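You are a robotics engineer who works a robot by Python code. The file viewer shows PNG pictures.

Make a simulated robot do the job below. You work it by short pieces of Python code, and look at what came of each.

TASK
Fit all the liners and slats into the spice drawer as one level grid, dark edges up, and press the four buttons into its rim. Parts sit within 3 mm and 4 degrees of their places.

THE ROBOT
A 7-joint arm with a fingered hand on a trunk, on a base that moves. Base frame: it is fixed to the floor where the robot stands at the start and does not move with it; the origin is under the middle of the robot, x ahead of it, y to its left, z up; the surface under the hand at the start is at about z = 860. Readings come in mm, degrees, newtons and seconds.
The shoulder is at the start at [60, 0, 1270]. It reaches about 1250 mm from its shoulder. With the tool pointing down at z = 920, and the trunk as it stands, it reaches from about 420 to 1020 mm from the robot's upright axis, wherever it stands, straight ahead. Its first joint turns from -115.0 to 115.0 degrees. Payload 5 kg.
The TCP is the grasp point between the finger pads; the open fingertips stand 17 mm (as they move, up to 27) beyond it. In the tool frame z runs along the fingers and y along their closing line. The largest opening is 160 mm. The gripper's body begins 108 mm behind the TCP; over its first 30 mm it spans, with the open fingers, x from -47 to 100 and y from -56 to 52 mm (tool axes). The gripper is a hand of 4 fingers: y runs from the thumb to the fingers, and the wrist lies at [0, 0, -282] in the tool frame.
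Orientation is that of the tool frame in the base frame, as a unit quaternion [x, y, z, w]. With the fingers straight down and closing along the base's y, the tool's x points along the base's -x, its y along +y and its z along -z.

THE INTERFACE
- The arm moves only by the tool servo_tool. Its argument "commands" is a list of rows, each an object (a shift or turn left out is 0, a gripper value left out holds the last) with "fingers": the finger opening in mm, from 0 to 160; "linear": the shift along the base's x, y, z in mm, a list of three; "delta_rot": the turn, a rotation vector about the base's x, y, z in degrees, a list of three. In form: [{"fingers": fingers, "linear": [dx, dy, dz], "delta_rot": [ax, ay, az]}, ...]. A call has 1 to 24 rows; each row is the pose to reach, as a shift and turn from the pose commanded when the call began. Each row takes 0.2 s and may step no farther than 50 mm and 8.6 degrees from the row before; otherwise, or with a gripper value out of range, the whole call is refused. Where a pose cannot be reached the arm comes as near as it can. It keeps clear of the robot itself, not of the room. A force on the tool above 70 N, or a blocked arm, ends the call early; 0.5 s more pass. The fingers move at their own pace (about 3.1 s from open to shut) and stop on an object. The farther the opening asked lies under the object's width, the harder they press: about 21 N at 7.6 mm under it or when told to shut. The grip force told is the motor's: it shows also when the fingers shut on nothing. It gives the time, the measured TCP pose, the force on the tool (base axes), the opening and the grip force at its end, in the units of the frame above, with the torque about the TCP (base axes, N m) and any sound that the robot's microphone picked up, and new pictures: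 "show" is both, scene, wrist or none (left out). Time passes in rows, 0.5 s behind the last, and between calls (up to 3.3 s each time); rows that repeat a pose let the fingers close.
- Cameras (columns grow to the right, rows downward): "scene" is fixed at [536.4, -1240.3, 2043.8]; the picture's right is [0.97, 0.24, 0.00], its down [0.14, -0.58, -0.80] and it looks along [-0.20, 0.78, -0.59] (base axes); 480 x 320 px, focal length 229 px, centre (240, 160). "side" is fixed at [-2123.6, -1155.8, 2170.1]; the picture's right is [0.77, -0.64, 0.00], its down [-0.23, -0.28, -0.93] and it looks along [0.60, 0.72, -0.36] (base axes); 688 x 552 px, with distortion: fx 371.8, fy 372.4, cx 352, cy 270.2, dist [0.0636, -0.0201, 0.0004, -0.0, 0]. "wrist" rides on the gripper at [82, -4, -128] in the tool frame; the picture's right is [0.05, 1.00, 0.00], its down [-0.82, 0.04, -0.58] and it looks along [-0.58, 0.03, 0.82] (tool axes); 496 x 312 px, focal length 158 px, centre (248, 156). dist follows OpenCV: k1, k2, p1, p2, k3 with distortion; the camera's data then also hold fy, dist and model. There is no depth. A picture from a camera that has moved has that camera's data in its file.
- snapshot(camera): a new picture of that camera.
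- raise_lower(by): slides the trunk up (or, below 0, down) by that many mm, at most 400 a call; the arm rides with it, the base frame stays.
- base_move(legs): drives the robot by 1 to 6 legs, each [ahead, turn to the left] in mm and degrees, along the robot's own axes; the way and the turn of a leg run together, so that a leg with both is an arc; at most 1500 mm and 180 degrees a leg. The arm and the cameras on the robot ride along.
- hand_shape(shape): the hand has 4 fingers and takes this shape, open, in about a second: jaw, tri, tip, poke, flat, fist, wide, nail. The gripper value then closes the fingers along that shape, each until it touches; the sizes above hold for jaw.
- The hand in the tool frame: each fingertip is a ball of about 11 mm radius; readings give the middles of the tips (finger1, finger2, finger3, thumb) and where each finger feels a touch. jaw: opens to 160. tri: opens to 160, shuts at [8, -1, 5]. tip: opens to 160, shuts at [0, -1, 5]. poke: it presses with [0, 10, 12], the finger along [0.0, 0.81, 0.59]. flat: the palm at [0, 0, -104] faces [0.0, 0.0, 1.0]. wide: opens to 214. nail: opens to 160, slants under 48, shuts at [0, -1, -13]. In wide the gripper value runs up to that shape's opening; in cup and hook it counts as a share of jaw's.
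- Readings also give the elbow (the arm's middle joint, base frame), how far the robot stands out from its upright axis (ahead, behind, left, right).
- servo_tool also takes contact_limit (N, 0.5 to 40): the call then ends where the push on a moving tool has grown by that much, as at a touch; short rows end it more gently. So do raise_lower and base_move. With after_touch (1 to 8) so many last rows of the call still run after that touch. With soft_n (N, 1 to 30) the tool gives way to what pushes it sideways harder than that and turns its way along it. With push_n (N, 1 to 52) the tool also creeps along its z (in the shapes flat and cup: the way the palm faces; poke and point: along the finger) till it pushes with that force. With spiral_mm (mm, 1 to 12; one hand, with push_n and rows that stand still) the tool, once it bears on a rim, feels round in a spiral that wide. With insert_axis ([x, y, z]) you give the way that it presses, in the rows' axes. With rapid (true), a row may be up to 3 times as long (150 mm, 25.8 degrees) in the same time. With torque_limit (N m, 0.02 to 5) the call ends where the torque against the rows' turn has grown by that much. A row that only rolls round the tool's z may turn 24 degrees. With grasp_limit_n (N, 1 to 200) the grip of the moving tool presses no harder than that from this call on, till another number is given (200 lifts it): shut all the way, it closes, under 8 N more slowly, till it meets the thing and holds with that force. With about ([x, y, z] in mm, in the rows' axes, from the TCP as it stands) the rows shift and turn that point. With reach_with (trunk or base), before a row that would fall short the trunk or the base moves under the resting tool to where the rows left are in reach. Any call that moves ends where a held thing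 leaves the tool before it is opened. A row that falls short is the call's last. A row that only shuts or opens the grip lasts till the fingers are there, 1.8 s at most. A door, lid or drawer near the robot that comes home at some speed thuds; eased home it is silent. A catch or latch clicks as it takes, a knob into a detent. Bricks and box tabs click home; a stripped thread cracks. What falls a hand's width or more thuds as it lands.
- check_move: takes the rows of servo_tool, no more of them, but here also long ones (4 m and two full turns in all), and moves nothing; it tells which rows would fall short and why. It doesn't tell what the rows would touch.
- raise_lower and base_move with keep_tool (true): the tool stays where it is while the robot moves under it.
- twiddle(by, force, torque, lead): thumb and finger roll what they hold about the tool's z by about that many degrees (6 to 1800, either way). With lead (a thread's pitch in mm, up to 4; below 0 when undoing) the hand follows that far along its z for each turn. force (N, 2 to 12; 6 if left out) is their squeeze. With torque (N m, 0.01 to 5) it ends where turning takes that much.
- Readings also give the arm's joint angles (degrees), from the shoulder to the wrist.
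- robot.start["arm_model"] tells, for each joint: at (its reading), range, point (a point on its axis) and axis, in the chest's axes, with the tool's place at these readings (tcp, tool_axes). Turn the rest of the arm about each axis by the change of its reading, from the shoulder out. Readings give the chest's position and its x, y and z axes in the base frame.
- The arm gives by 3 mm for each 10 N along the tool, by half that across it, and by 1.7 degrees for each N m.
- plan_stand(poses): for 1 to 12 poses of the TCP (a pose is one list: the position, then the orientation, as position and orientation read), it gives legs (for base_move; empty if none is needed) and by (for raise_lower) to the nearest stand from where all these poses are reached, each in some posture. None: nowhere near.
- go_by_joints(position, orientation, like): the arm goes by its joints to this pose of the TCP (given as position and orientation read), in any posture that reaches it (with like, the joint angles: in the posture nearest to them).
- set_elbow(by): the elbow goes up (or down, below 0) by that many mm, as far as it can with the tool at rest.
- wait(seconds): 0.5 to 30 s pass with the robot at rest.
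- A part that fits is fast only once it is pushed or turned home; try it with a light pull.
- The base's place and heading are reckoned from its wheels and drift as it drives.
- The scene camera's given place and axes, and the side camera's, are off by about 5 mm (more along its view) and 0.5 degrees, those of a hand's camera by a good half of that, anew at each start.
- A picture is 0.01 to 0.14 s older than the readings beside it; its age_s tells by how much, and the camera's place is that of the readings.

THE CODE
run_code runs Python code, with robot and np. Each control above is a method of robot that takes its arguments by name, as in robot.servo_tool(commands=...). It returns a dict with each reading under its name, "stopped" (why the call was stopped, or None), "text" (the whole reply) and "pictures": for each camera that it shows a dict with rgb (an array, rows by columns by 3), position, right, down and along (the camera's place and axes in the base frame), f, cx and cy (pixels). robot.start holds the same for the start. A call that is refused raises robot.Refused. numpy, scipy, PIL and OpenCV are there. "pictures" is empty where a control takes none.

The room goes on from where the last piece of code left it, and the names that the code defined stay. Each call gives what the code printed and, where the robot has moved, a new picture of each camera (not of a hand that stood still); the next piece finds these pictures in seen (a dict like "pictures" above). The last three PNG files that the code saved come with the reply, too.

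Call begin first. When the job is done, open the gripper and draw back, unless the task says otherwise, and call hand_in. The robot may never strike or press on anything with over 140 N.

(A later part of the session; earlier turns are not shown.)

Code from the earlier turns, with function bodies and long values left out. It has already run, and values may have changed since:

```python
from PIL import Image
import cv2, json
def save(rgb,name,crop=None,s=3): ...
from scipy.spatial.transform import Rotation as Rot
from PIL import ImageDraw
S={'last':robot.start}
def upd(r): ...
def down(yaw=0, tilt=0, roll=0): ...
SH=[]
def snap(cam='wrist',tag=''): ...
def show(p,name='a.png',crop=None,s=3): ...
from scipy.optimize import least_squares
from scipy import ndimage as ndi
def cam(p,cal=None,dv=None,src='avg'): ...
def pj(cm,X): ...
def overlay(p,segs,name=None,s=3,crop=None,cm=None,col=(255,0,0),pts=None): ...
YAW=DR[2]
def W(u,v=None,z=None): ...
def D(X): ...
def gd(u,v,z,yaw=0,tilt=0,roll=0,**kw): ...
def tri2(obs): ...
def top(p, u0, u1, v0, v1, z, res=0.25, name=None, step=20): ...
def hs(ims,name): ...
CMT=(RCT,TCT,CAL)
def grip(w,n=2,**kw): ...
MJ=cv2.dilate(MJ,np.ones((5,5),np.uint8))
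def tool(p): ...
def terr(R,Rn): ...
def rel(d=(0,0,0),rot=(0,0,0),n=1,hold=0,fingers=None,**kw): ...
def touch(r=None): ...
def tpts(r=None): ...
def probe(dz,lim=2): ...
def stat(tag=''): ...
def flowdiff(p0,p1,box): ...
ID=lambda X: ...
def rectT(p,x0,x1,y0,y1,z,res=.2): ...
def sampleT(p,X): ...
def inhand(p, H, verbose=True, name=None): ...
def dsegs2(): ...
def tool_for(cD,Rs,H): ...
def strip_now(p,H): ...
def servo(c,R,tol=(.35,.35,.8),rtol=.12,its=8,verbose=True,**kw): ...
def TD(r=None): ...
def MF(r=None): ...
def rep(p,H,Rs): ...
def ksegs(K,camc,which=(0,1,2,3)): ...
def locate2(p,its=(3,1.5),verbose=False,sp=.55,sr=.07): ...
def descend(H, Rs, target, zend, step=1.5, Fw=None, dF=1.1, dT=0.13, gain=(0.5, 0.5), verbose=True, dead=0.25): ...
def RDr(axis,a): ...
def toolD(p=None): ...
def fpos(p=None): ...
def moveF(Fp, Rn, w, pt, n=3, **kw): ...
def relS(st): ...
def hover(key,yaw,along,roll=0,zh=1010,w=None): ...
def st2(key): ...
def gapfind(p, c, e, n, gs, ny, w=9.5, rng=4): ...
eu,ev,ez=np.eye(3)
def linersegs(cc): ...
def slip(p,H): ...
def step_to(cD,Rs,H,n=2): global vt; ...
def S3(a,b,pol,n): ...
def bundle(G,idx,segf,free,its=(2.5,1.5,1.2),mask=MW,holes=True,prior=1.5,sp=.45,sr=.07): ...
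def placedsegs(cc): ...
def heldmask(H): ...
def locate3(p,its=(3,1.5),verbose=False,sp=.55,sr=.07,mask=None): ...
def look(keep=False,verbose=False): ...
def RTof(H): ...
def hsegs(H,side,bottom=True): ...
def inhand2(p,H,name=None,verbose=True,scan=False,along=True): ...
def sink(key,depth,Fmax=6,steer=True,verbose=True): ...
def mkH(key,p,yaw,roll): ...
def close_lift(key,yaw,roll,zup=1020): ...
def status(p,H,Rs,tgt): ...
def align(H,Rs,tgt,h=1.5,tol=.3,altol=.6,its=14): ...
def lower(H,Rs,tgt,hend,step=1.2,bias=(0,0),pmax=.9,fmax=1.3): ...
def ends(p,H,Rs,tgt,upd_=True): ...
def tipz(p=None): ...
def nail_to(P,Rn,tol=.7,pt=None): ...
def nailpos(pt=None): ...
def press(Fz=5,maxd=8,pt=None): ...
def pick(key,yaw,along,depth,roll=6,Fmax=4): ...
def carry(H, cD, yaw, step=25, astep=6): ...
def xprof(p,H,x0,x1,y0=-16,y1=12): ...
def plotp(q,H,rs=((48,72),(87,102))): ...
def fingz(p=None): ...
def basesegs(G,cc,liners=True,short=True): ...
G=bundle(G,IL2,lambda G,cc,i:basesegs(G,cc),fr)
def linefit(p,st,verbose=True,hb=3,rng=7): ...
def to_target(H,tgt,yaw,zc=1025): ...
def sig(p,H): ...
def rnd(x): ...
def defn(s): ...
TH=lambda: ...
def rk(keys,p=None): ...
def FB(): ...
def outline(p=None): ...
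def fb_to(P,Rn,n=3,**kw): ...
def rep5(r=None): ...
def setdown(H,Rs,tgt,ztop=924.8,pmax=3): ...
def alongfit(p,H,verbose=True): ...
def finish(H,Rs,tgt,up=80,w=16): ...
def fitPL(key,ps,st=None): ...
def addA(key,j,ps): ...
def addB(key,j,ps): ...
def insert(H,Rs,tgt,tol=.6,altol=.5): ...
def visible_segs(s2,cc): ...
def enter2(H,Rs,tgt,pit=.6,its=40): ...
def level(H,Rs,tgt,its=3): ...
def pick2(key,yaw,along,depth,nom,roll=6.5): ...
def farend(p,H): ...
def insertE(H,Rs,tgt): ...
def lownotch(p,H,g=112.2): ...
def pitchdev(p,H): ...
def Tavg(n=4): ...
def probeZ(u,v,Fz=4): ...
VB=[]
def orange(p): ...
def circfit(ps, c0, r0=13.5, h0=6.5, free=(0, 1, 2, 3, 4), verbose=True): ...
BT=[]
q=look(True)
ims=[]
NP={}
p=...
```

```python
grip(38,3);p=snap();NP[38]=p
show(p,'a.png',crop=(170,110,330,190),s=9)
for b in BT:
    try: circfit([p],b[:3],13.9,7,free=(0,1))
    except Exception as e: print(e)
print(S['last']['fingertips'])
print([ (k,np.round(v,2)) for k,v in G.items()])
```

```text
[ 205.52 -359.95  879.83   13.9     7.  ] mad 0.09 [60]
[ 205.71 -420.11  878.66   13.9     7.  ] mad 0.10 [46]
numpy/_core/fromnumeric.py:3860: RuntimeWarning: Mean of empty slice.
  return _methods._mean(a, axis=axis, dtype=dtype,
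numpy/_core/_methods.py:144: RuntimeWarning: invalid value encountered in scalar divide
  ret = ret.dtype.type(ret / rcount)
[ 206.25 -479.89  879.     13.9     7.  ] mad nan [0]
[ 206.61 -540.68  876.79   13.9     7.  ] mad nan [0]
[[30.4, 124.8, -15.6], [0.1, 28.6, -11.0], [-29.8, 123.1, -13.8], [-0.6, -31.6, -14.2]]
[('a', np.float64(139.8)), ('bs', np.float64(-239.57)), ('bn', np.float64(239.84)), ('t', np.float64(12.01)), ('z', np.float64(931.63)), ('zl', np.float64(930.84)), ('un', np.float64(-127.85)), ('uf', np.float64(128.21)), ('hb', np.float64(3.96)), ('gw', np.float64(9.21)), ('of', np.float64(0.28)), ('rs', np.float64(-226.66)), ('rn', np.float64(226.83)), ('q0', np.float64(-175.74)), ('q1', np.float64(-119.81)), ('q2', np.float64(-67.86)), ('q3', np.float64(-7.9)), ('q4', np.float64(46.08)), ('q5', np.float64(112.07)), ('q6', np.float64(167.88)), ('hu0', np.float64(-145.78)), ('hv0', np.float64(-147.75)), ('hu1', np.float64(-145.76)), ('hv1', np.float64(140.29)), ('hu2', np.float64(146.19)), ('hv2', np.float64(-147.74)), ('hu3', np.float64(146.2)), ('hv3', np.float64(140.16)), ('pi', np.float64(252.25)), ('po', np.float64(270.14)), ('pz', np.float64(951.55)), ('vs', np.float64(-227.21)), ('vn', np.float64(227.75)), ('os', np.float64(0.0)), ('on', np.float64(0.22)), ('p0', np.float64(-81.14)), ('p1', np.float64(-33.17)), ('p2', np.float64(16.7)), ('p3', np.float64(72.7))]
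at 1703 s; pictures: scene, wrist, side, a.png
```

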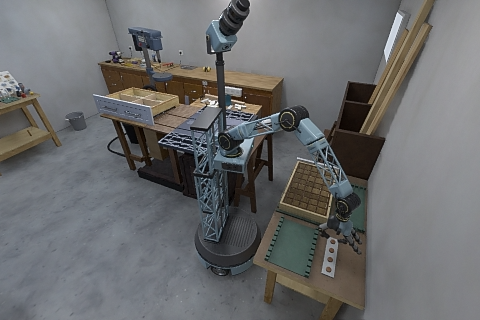

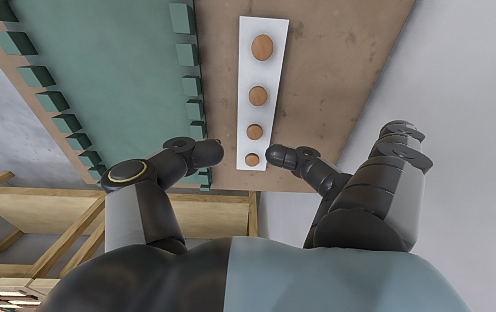

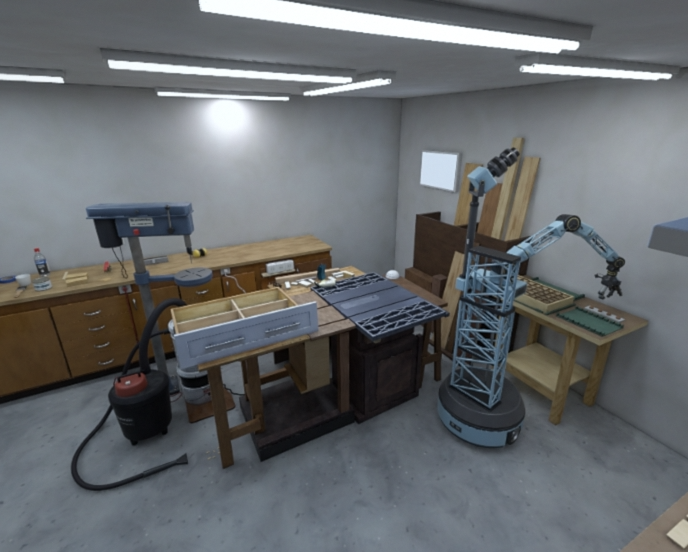

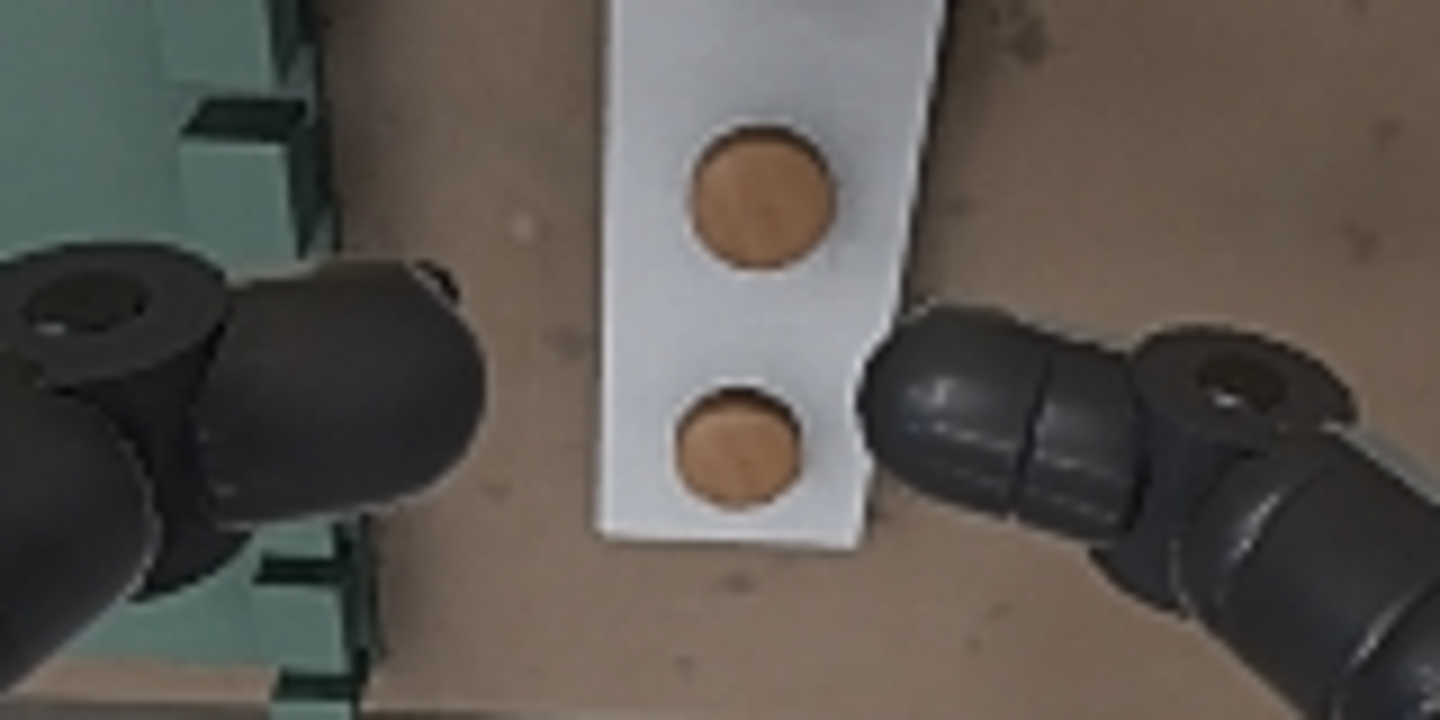

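```python
MN=MJ.copy()
cv2.fillPoly(MN,[np.array([(95,312),(95,160),(160,130),(225,128),(300,135),(370,140),(375,112),(440,112),(440,312)],np.int32)],1)
MJ0=MJ.copy()
def ofit(p,x0,cm=None,free=(0,1),verbose=True,r=13.9,h=7.,Ws=(4,2,1.5)):
    # button in the TOOL frame: x=[cx,cy,cz(top),ax,ay(deg),r,h]; edges found by orangeness against a non-dark ground
    cm=cm or CMT;x=np.array(list(x0)+[0,0,r,h][len(x0)-3:],float);th=np.radians(np.arange(0,360,5));cc=cm[1]
    a=p['rgb'].astype(float);g=a.mean(2)
    def pts(x):
        R=Rot.from_rotvec(np.radians([x[3],x[4],0])).as_matrix();n=np.c_[np.cos(th),np.sin(th),0*th]@R.T;P=x[:3]+n*x[5];near=((cc-P)*n).sum(1)>0
        P=P+np.outer(near,R[:,2])*x[6];return pj(cm,P),pj(cm,P+n)
    for w in Ws:
        uv,u2=pts(x);t=np.roll(uv,-1,0)-np.roll(uv,1,0);nn=np.c_[t[:,1],-t[:,0]];nn/=np.linalg.norm(nn,axis=1,keepdims=True);nn*=np.sign(((u2-uv)*nn).sum(1))[:,None]
        o=np.arange(-w-1,w+1.01,.1);Q=uv[:,None]+nn[:,None]*o[None,:,None]
        pr=ndi.map_coordinates(a[...,2],[Q[...,1],Q[...,0]],order=1);d=ndi.gaussian_filter1d(pr,4,axis=1,order=1)*10;k=d[:,10:-10].argmax(1)+10
        q=uv+nn*o[k][:,None];out=q+2*nn;go=ndi.map_coordinates(g,[out[:,1],out[:,0]],order=1)
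        ok=(d[np.arange(len(k)),k]>15)&(go>95)
        fr=list(free)
        def f(y):
            z=x.copy();z[fr]=y;return ((pts(z)[0]-q)*nn).sum(1)[ok]/.3
        s=least_squares(f,x[fr],loss='soft_l1');x[fr]=s.x
    if verbose: print('ofit',x.round(2),'mad %.2f'%(np.median(np.abs(s.fun))*.3),int(ok.sum()))
    p['of']=(pts(x)[0],q[ok]);return x
def oshow(p,name='a.png',crop=(190,110,310,200),s=10):
    im=Image.fromarray(p['rgb']).crop(crop);im=im.resize((im.width*s,im.height*s),Image.BICUBIC);dr=ImageDraw.Draw(im)
    if 'of' in p:
        for pts_,col in zip(p['of'],((255,0,0),(0,255,0))):
            for x,y in (pts_-crop[:2]+.5)*s-.5: dr.ellipse([x-1,y-1,x+1,y+1],fill=col)
    if name: im.save(name)
    return im
b=BT[0]
gd(b[0]+1,b[1],930,-90,step=25);gd(b[0]+1,b[1],895,-90,step=12,hold=2)
p=snap();c,R=toolD(p);print(c);x0=R.T@(np.array([*b[:2],878.5])-c);print(x0)
x=ofit(p,x0,free=(0,1,2));x=ofit(p,x0,free=(0,1));oshow(p);stat()
```

```text
[ 205.01 -361.4   895.61]
[ 1.45  1.52 17.11]
ofit [ 1.31 -0.46 18.81  0.    0.   13.9   7.  ] mad 0.10 55
ofit [ 2.17 -0.34 17.11  0.    0.   13.9   7.  ] mad 0.11 55
 [ 205.49 -361.6   895.8 ] w 34.3 gf 0.1 T [0.01, 0.0, 0.0] ['mean force: [-0.29, 0.06, -0.62]']
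at 1706 s; pictures: scene, wrist, side, a.png
```

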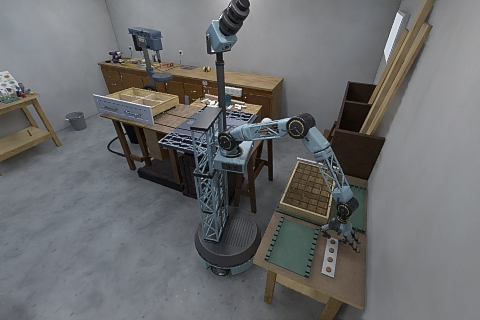

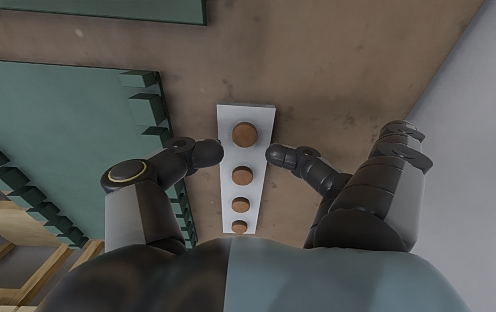

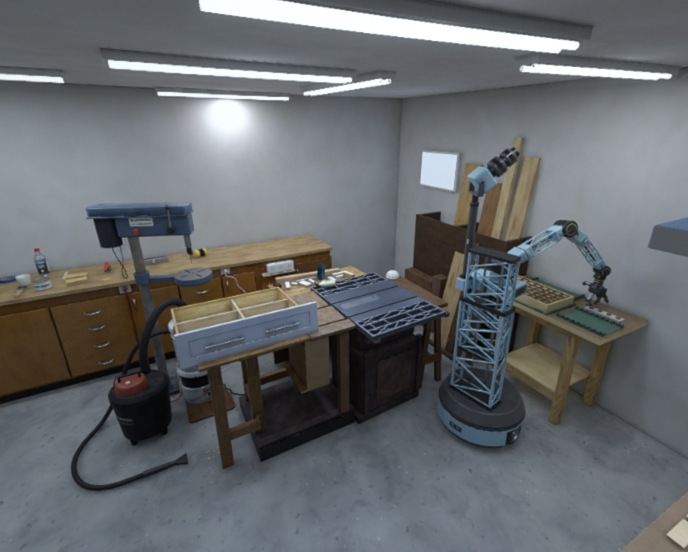

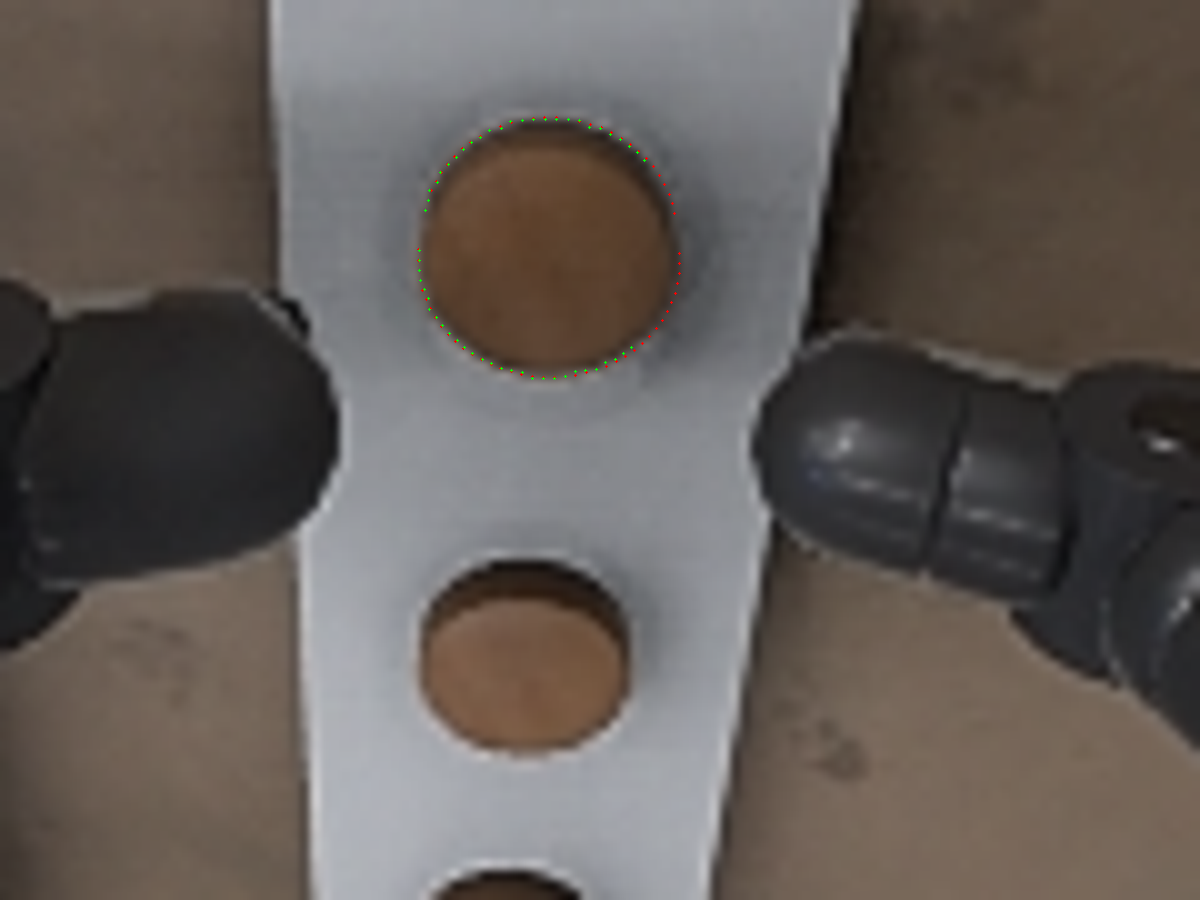

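```python
grip(42,3);print(S['last']['fingertips'],S['last']['grip_width'])
def bcentre(ztop=878.,tgt=(0,-1),tol=.4,x0=None):
    for k in range(5):
        p=snap();SH.pop();c,R=toolD(p)
        x=ofit(p,[*(x0 if x0 is not None else (0,0)),c[2]-ztop],free=(0,1),verbose=False);x0=None
        e=R@np.array([x[0]-tgt[0],x[1]-tgt[1],0]);e[2]=0
        if np.abs(e).max()<tol: break
        rel(e*.8,hold=1)
    print('centre',x[:3].round(2),c.round(1),terr(tool(p)[1],down(YAW-90)).round(2));return p,x
p,x=bcentre()
rel((0,0,-12),n=3,hold=1,contact_limit=3);stat()
p,x=bcentre();ofit(p,x[:3],free=(0,1,2))
r=rel((0,0,-20),n=20,contact_limit=2);stat();print(tpts(),S['last']['fingertips'])
p=snap();c,R=toolD(p);print(c);x=ofit(p,[0,-1,c[2]-878],free=(0,1,2));oshow(p)
```

```text
[[30.4, 124.8, -15.6], [-0.3, 31.2, -11.1], [-29.8, 123.1, -13.8], [-0.8, -34.5, -14.0]] 39.9
centre [-0.04 -1.24 18.72] [ 207.6 -360.3  896.7] [-0.03  0.08  0.2 ]
 [ 207.02 -361.1   885.2 ] w 40.0 gf 0.1 T [0.02, 0.01, 0.0] [] 
centre [-0.25 -1.2   5.7 ] [ 207.3 -359.7  883.7] [-0.02  0.09  0.25]
ofit [-0.75 -1.27  6.57  0.    0.   13.9   7.  ] mad 0.10 51
 [ 207.94 -360.61  870.  ] w 40.7 gf 0.1 T [-0.04, -0.04, 0.04] ['touch: [-, [-2.1, 25.6, 0.0], -, -]'] stopped in row 18: the force on the tool changed by as much as was asked; the commanded pose now lies on the row's line, as far along as the tool got
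[None, [-2.1, 25.6, 0.0], None, None] [[30.4, 124.8, -15.6], [0.1, 30.6, -12.9], [-29.8, 123.1, -13.8], [-0.8, -34.5, -14.0]]
[ 207.6  -359.89  869.86]
ofit [-0.83 -2.16 -8.44  0.    0.   13.9   7.  ] mad 0.10 48
at 1713 s; pictures: scene, wrist, side, a.png
```

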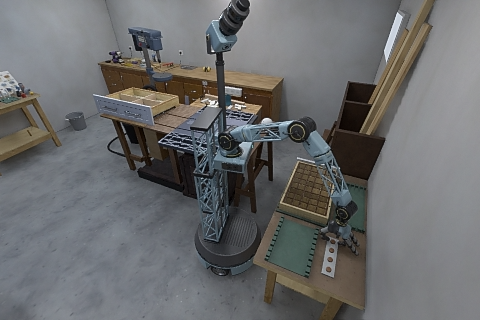

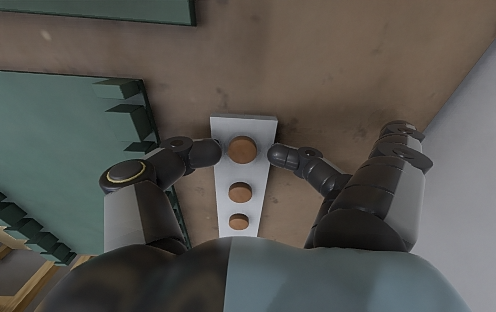

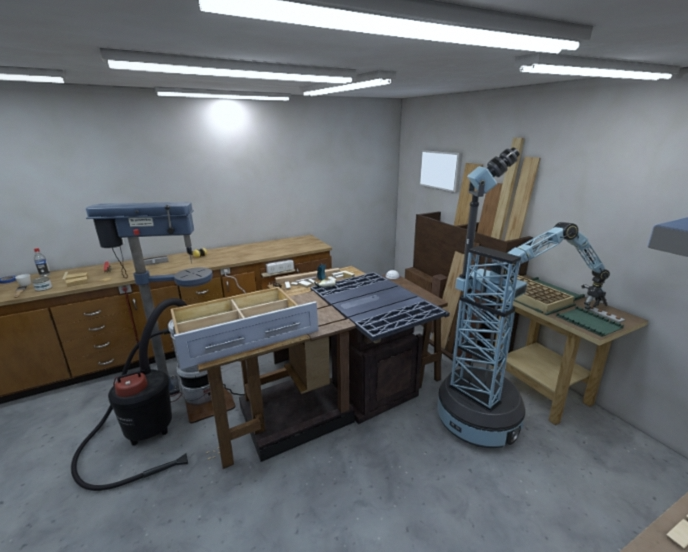

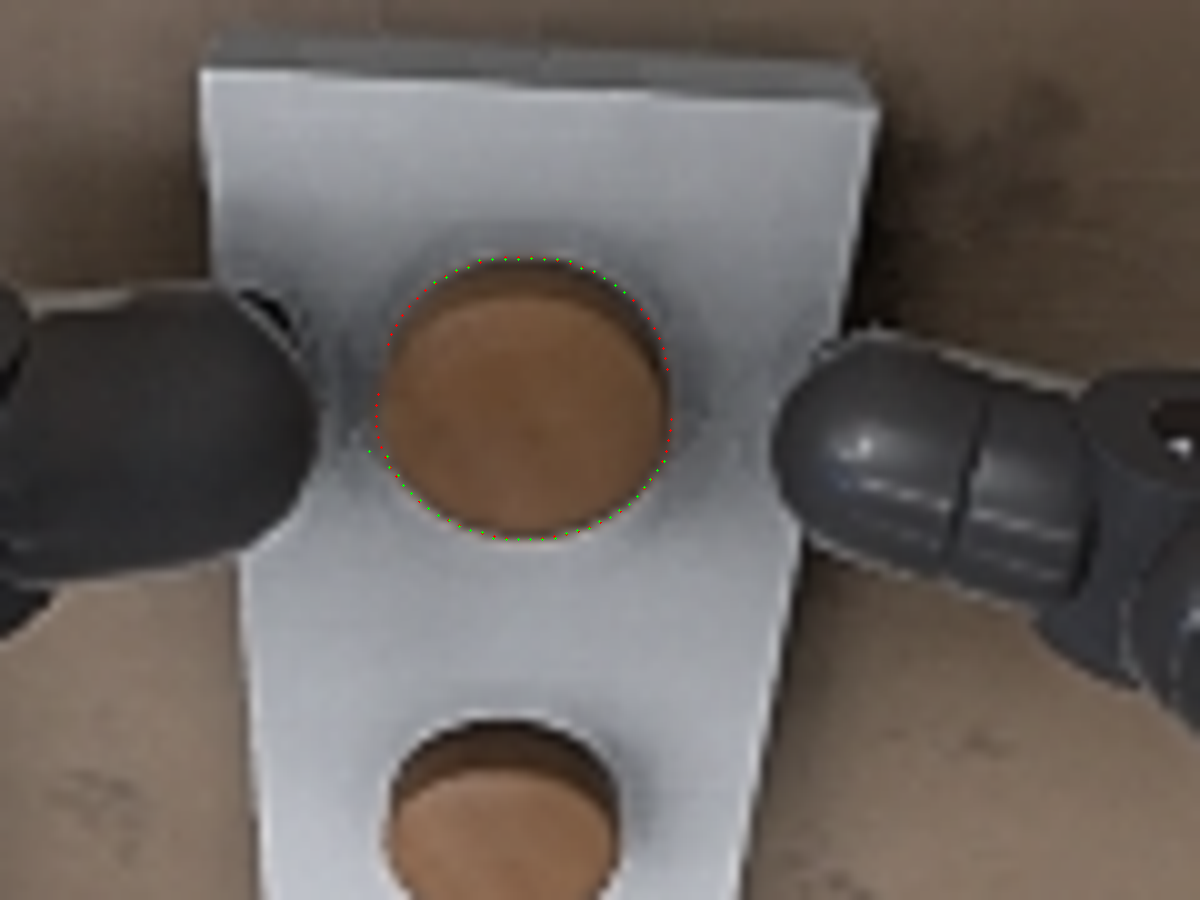

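```python
r=upd(robot.servo_tool(commands=[dict(fingers=42)]*4,push_n=3));stat();print(tpts(),S['last']['fingertips'])
r=upd(robot.servo_tool(commands=[dict(fingers=0)]*8,push_n=3,grasp_limit_n=5));stat();print(tpts(),S['last']['fingertips'])
p=snap();c,R=toolD(p);print(c);x=ofit(p,[0,-1,c[2]-878.3],free=(0,1,2));oshow(p)
```

```text
[ 207.84 -360.63  869.9 ] w 40.7 gf 0.0 T [-0.05, -0.03, 0.0] ['mean force: [-0.27, 0.21, 2.18]', 'touch: [-, [-0.9, 25.0, -0.3], -, -]'] 
[None, [-0.9, 25.0, -0.3], None, None] [[30.4, 124.8, -15.6], [0.1, 30.6, -12.9], [-29.8, 123.1, -13.8], [-0.8, -34.5, -14.0]]
 [ 207.55 -359.15  869.6 ] w 24.5 gf 4.8 T [0.01, -0.11, 0.0] ['mean force: [0.02, 0.07, 2.62]', 'touch: [[29.6, 102.8, 10.1], [0.5, 11.9, -12.1], [-30.2, 105.8, 10.0], [0.5, -17.6, -9.5]]'] 
[[29.6, 102.8, 10.1], [0.5, 11.9, -12.1], [-30.2, 105.8, 10.0], [0.5, -17.6, -9.5]] [[29.6, 103.3, -0.2], [-0.7, 21.4, -11.7], [-29.8, 104.0, -0.5], [-0.7, -26.1, -14.3]]
[ 207.34 -359.61  869.66]
ofit [-0.31 -1.22 -9.63  0.    0.   13.9   7.  ] mad 0.08 34
at 1717 s; pictures: scene, wrist, side, a.png
```

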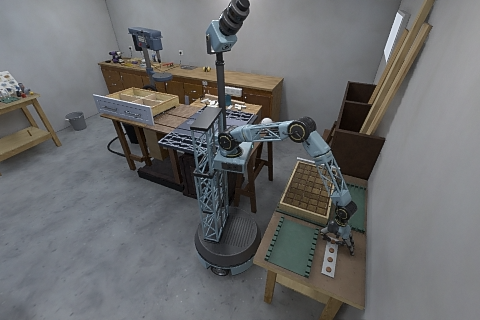

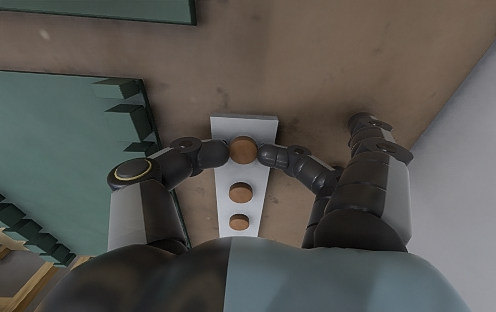

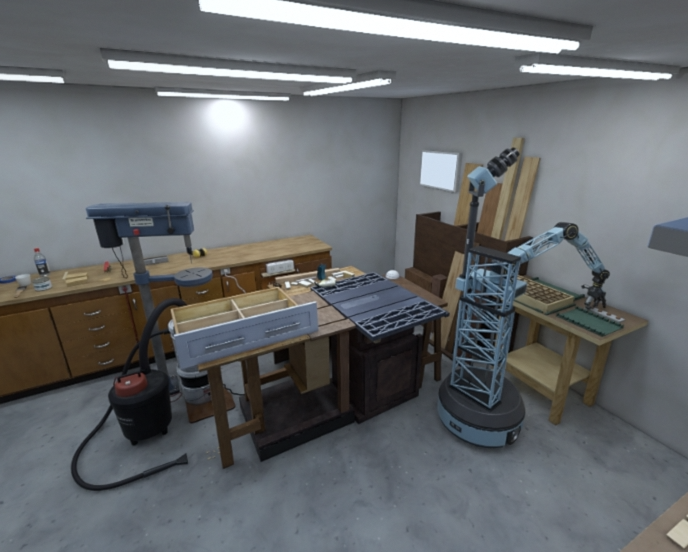

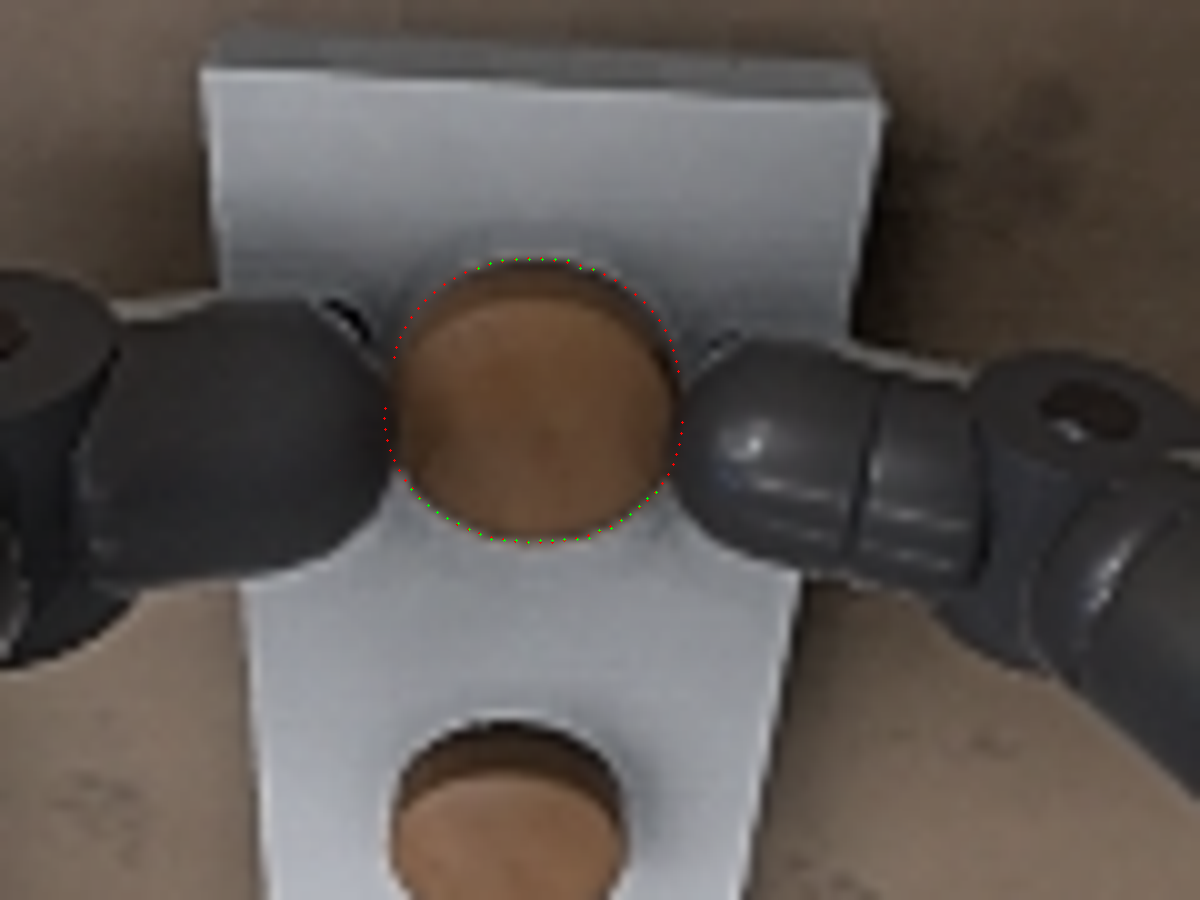

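```python
ims=[]
for dz in (6,8,8):
    r=rel((0,0,dz),n=2,hold=1);stat();print(S['last']['fingertips'])
    p=snap();x=ofit(p,[-.3,-1.2,-9.5],free=(0,1,2));ims.append(oshow(p,None,crop=(205,120,285,185),s=6))
    if r['stopped']: break
hs(ims,'a.png')
```

```text
[ 207.89 -358.27  874.2 ] w 24.3 gf 5.0 T [0.0, -0.02, -0.03] ['touch: [-, [-0.5, 13.3, -12.1], -, [0.1, -14.6, -12.5]]'] 
[[30.0, 100.3, 1.8], [-0.7, 21.4, -11.7], [-30.0, 99.9, 1.7], [-0.7, -26.1, -14.3]]
ofit [-0.68 -1.12 -9.07  0.    0.   13.9   7.  ] mad 0.08 25
 [ 208.02 -359.47  881.2 ] w 24.3 gf 5.1 T [0.03, -0.02, -0.01] ['touch: [-, [-0.1, 12.6, -10.9], -, [0.3, -15.7, -13.2]]'] 
[[30.0, 100.3, 1.8], [-0.7, 21.4, -11.7], [-30.0, 99.9, 1.7], [-0.7, -26.1, -14.3]]
ofit [-1.8  -1.11 -7.68  0.    0.   13.9   7.  ] mad 0.08 25
 [ 207.8  -360.94  889.9 ] w 24.3 gf 5.0 T [0.0, 0.0, -0.02] ['touch: [-, [-0.5, 13.5, -11.4], -, [0.0, -15.2, -13.2]]'] 
[[30.0, 100.3, 1.8], [-0.7, 21.4, -11.7], [-30.0, 99.9, 1.7], [-0.7, -26.1, -14.3]]
ofit [-0.84 -1.21 -8.75  0.    0.   13.9   7.  ] mad 0.10 57
at 1719 s; pictures: scene, wrist, side, a.png
```

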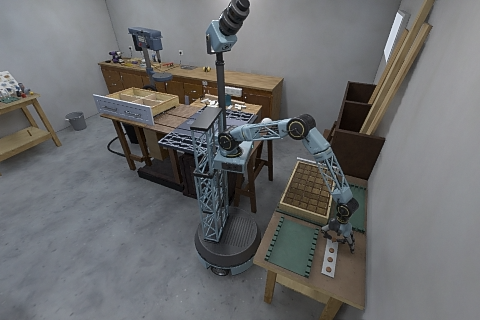

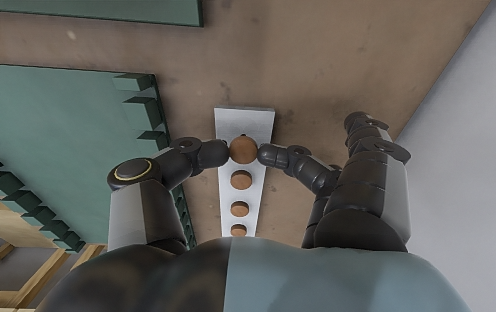

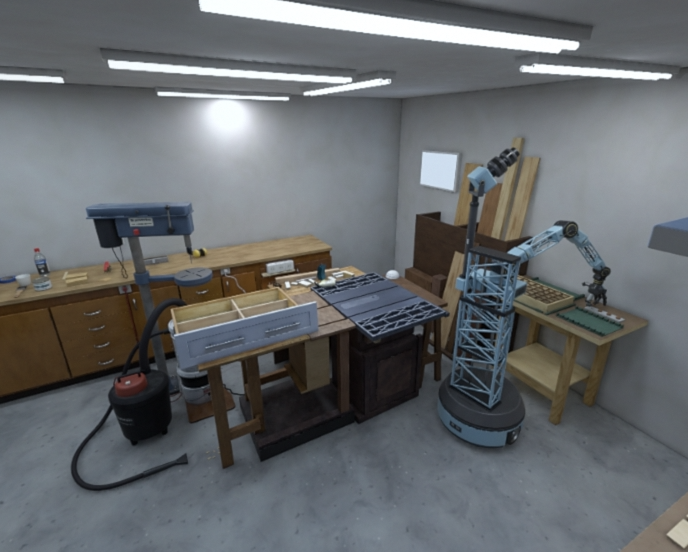

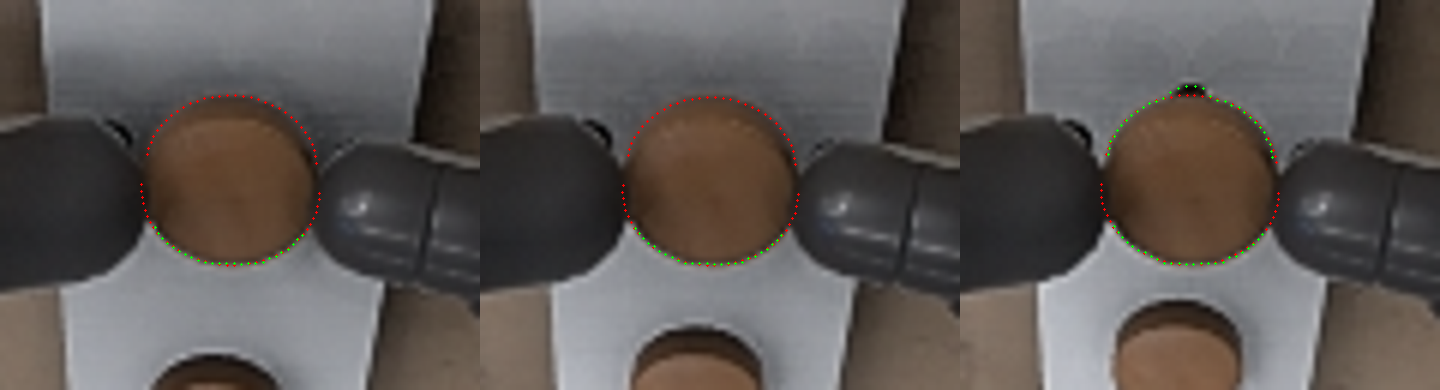

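```python
pg=SH[-4];print(toolD(pg)[0])
rel((0,-25,10),n=5,hold=2);stat();p1=snap()
a=rectT(pg,-40,50,-45,45,0.,res=.15);c,R=toolD(p1);print(c)
b_=rectT(p1,-15,75,-45,45,c[2]-869.66,res=.15)
hs([a,b_],'a.png')
x=ofit(p1,[-.3,-1.2,-9.5],free=(0,1,2));oshow(p1,'b.png',crop=(190,80,310,200),s=8)
```

```text
[ 207.34 -359.61  869.66]
 [ 208.47 -384.36  900.4 ] w 24.3 gf 4.6 T [-0.01, -0.04, 0.03] ['mean force: [-0.19, 0.0, 0.48]', 'touch: [-, [0.3, 13.1, -12.0], -, [-0.3, -15.6, -13.5]]'] 
[ 207.82 -384.5   899.27]
ofit [-0.62 -1.21 -9.29  0.    0.   13.9   7.  ] mad 0.10 42
at 1720 s; pictures: scene, wrist, side, a.png, b.png
```

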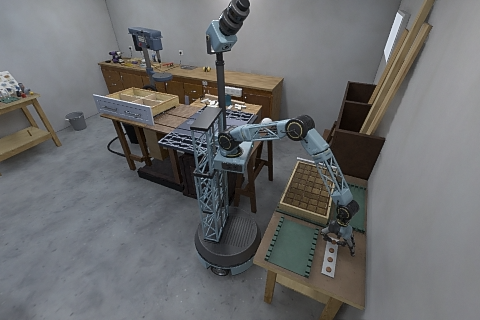

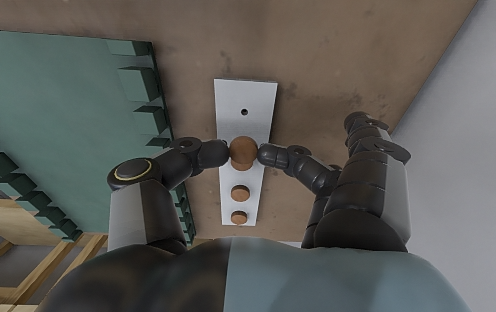

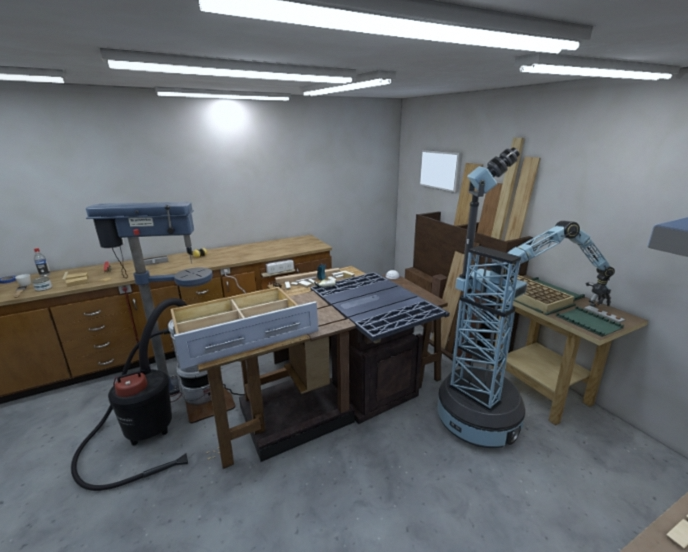

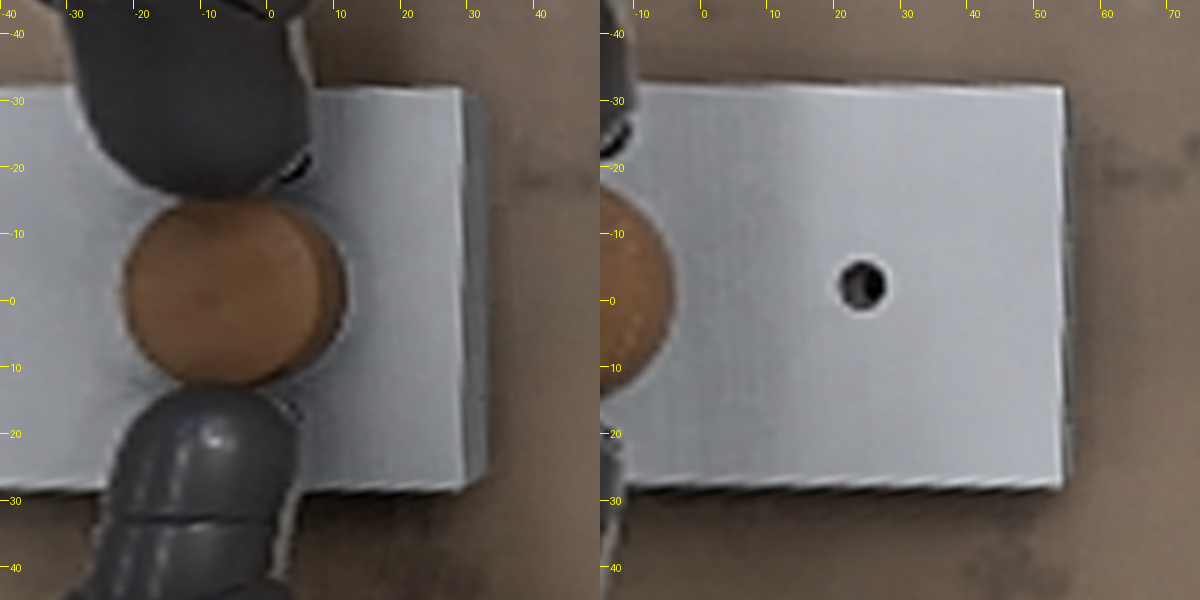

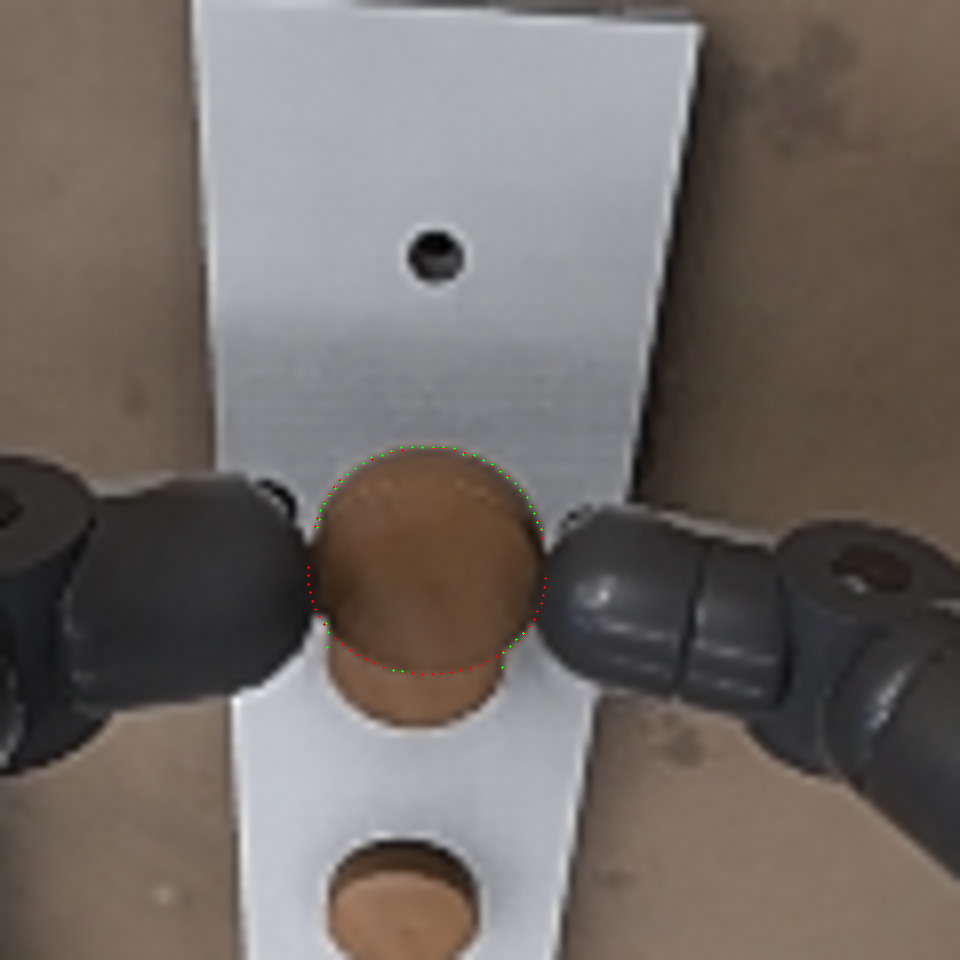

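```python
cv2.fillPoly(MN,[np.array([(335,312),(338,125),(345,105),(400,105),(425,160),(425,312)],np.int32)],1)
MJ=MN
BS=np.array([-.4,-1.2,8.])
def hole(j): return np.array([G['hu%d'%j],G['hv%d'%j],931.8])
rel((0,0,80),n=8)
h=hole(2);gd(h[0]+1,h[1]-22,975,-90,step=20);gd(h[0]+1,h[1]-22,955,-90,step=8,hold=2);stat()
p=look(keep=True,verbose=True);c,R=toolD(p);print(c,terr(tool(p)[1],down(YAW-90)))
overlay(p,[],'a.png',pts=W(np.array([h])))
top(p,126,166,-168,-128,931.8,res=.06,name='b.png',step=5)
```

```text
[ 148.13 -170.4   954.1 ] w 24.3 gf 5.0 T [0.01, -0.01, 0.02] ['mean force: [-0.07, -0.04, 0.0]', 'touch: [-, [-0.7, 13.2, -12.3], -, [-0.7, -15.0, -12.5]]'] 
locate n 201 4 0 dv [-0.55 -0.14  1.05  0.24 -0.02  0.06] sd [0.16 0.32 0.22 0.11 0.05 0.04] mad 0.25
[ 147.1  -169.56  955.13] [ 0.39 -0.3  -0.2 ]
at 1726 s; pictures: scene, wrist, side, a.png, b.png
```

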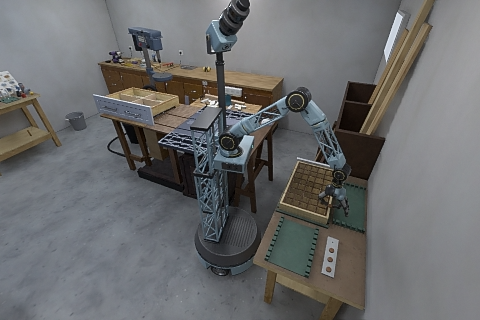

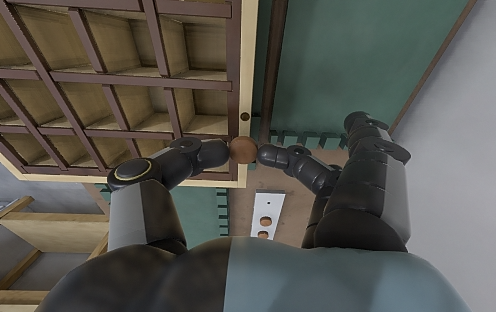

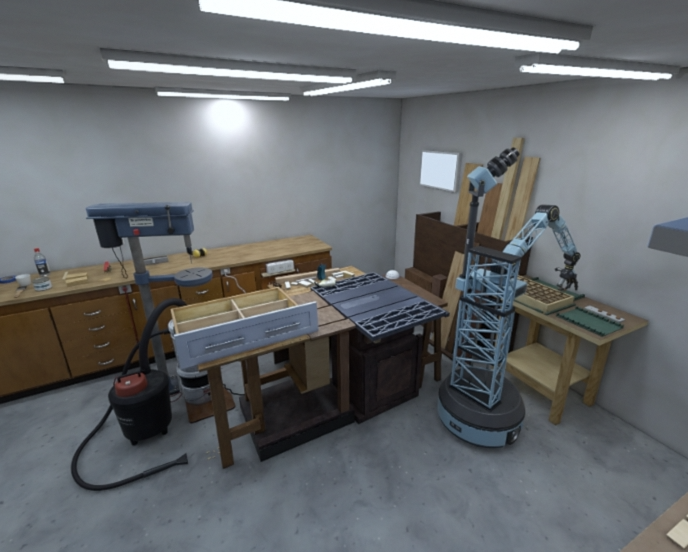

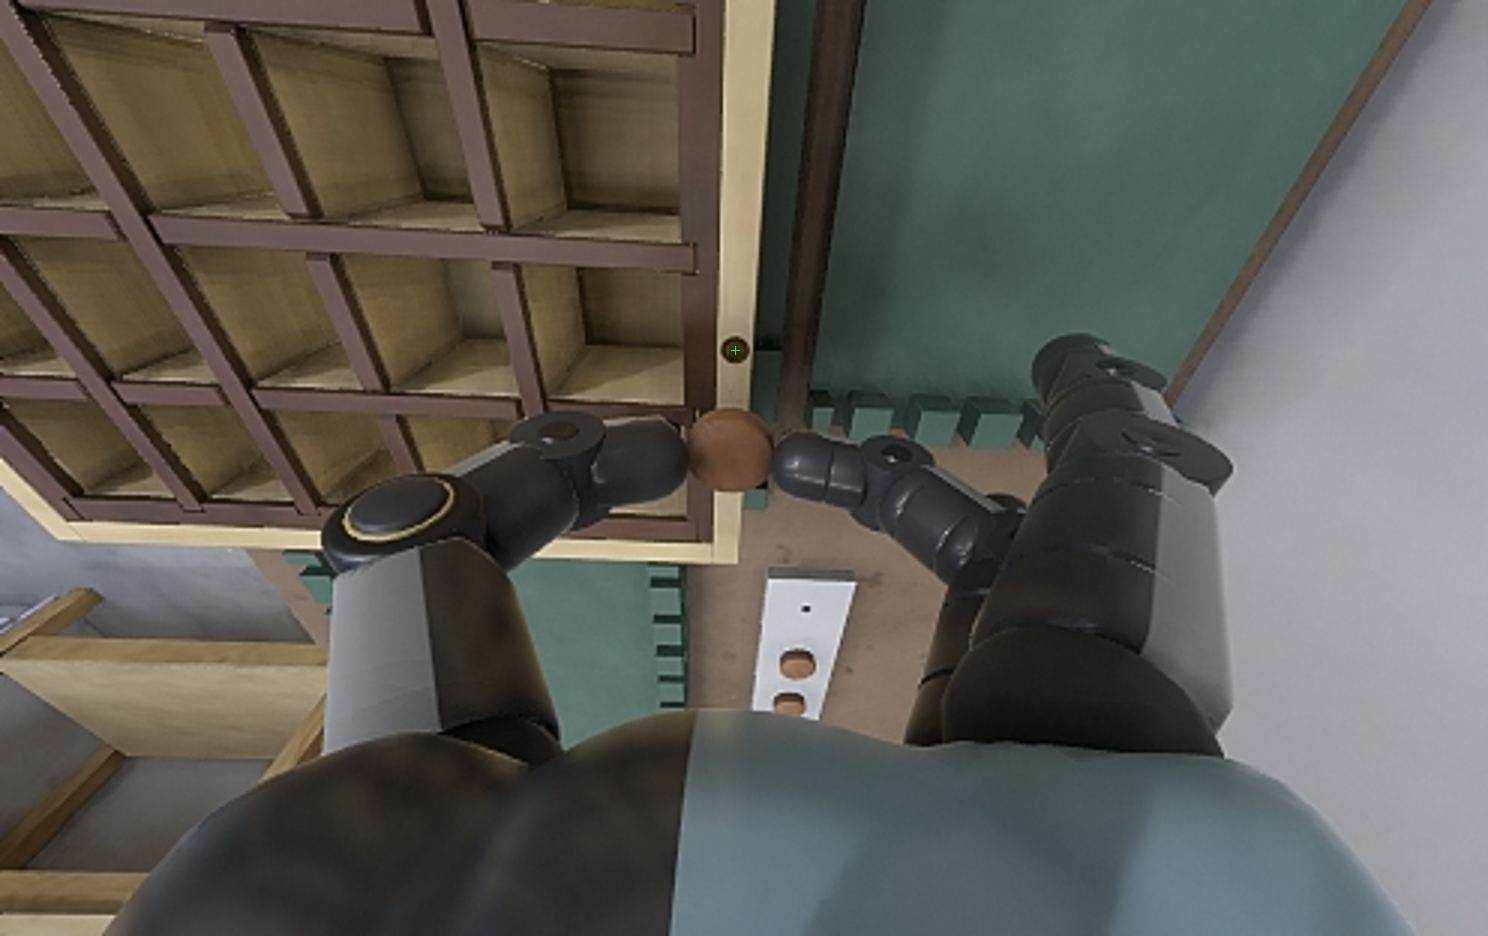

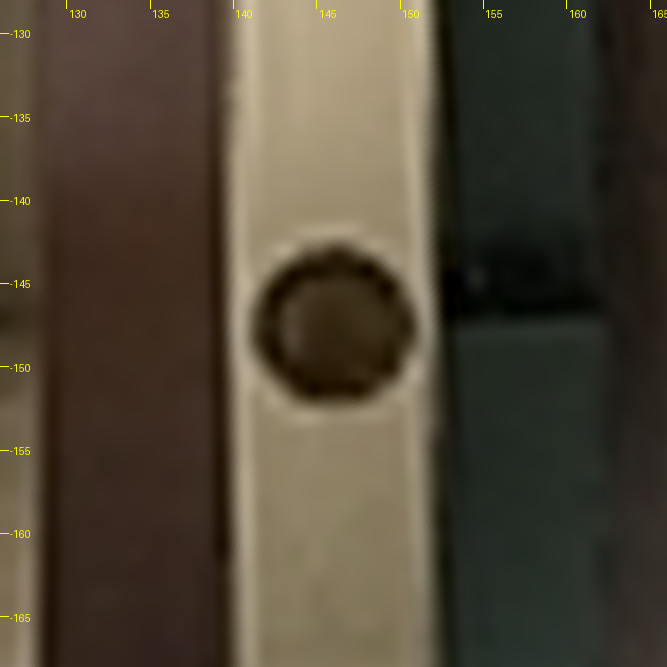

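```python
def stem_to(j,z,tol=.3,its=8,yaw=None,verbose=True):
    h=hole(j);Rn=down(YAW+(S['yaw']-YAW if yaw is None else yaw))
    for k in range(its):
        p=look();c,R=toolD(p);s=c+R@BS;e=np.array([h[0]-s[0],h[1]-s[1],z-c[2]]);er=-terr(tool(p)[1],Rn);er[2]=0
        if np.abs(e[:2]).max()<tol and abs(e[2])<1 and np.abs(er).max()<.5: break
        g=1 if np.abs(e).max()>2 else .7
        r=rel(e*g,er*.7,n=int(max(1,np.ceil(np.linalg.norm(e)/8))),hold=1,contact_limit=2)
        if r['stopped']: print('STOP',r['stopped']);break
    if verbose: print('stem its',k,e.round(2),er.round(2))
    return p
def bstat(j,tag=''):
    p=look();c,R=toolD(p);print(tag,'stem off',((c+R@BS)-hole(j))[:2].round(2),'tcp z %.1f'%c[2],'F',MF().round(1),'w',S['last']['grip_width'],S['last']['grasp_force'],touch()[-1:] ,[l for l in touch() if 'sound' in l or 'hear' in l],(S['last']['stopped'] or '')[:30]);return p
print(S['yaw'])
stem_to(2,950);stem_to(2,946)
ims=[]
for k in range(8):
    r=rel((0,0,-1.5),n=2,hold=2,contact_limit=1.8);p=bstat(2)
    ims.append(oshow(p,None,crop=(205,115,285,185),s=4))
    if r['stopped'] or MF()[2]>1.5: break
hs(ims[-4:],'a.png')
```

```text
-101.20761203350207
stem its 7 [ 0.91 -0.2   0.36] [-0.45 -0.06  0.  ]
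stem its 6 [0.05 0.13 0.27] [0.09 0.2  0.  ]
 stem off [0.66 0.12] tcp z 944.7 F [-0.3  0.6 -0.3] w 24.3 4.9 ['touch: [-, [-0.2, 13.0, -12.7], -, [-0.3, -14.5, -12.4]]'] [] 
 stem off [-0.16 -0.38] tcp z 943.4 F [ 0.1  0.2 -0. ] w 24.3 4.7 ['touch: [-, [-0.6, 12.8, -11.9], -, [-0.6, -14.6, -12.5]]'] [] 
 stem off [-0.01 -0.2 ] tcp z 941.9 F [-0.   0.3 -0.1] w 24.3 4.7 ['touch: [-, [-0.4, 12.6, -11.7], -, [-0.2, -15.7, -12.7]]'] [] 
 stem off [ 0.12 -0.12] tcp z 939.4 F [0.4 0.  0.2] w 24.3 5.7 ['touch: [-, [-0.2, 12.8, -12.5], -, [-0.3, -15.0, -12.6]]'] [] 
 stem off [ 0.08 -0.06] tcp z 938.3 F [-0.1  0.4  0.2] w 24.2 4.9 ['touch: [-, [-0.2, 12.8, -12.0], -, [0.3, -14.6, -13.0]]'] [] 
 stem off [ 0.1  -0.06] tcp z 937.2 F [-0.5  0.1  0.1] w 24.2 4.8 ['touch: [-, [-0.1, 13.6, -11.4], -, [-0.1, -15.7, -13.2]]'] [] 
 stem off [0.16 0.08] tcp z 935.9 F [-0.9  0.2 -0. ] w 24.2 5.5 ['touch: [-, [-0.3, 12.6, -11.8], -, [0.3, -14.4, -13.2]]'] [] 
 stem off [-0.12 -0.08] tcp z 934.1 F [-0.3  0.3  0.1] w 24.2 4.7 ['touch: [-, [0.1, 13.1, -12.7], -, [0.0, -15.1, -12.8]]'] []
at 1745 s; pictures: scene, wrist, side, a.png
```

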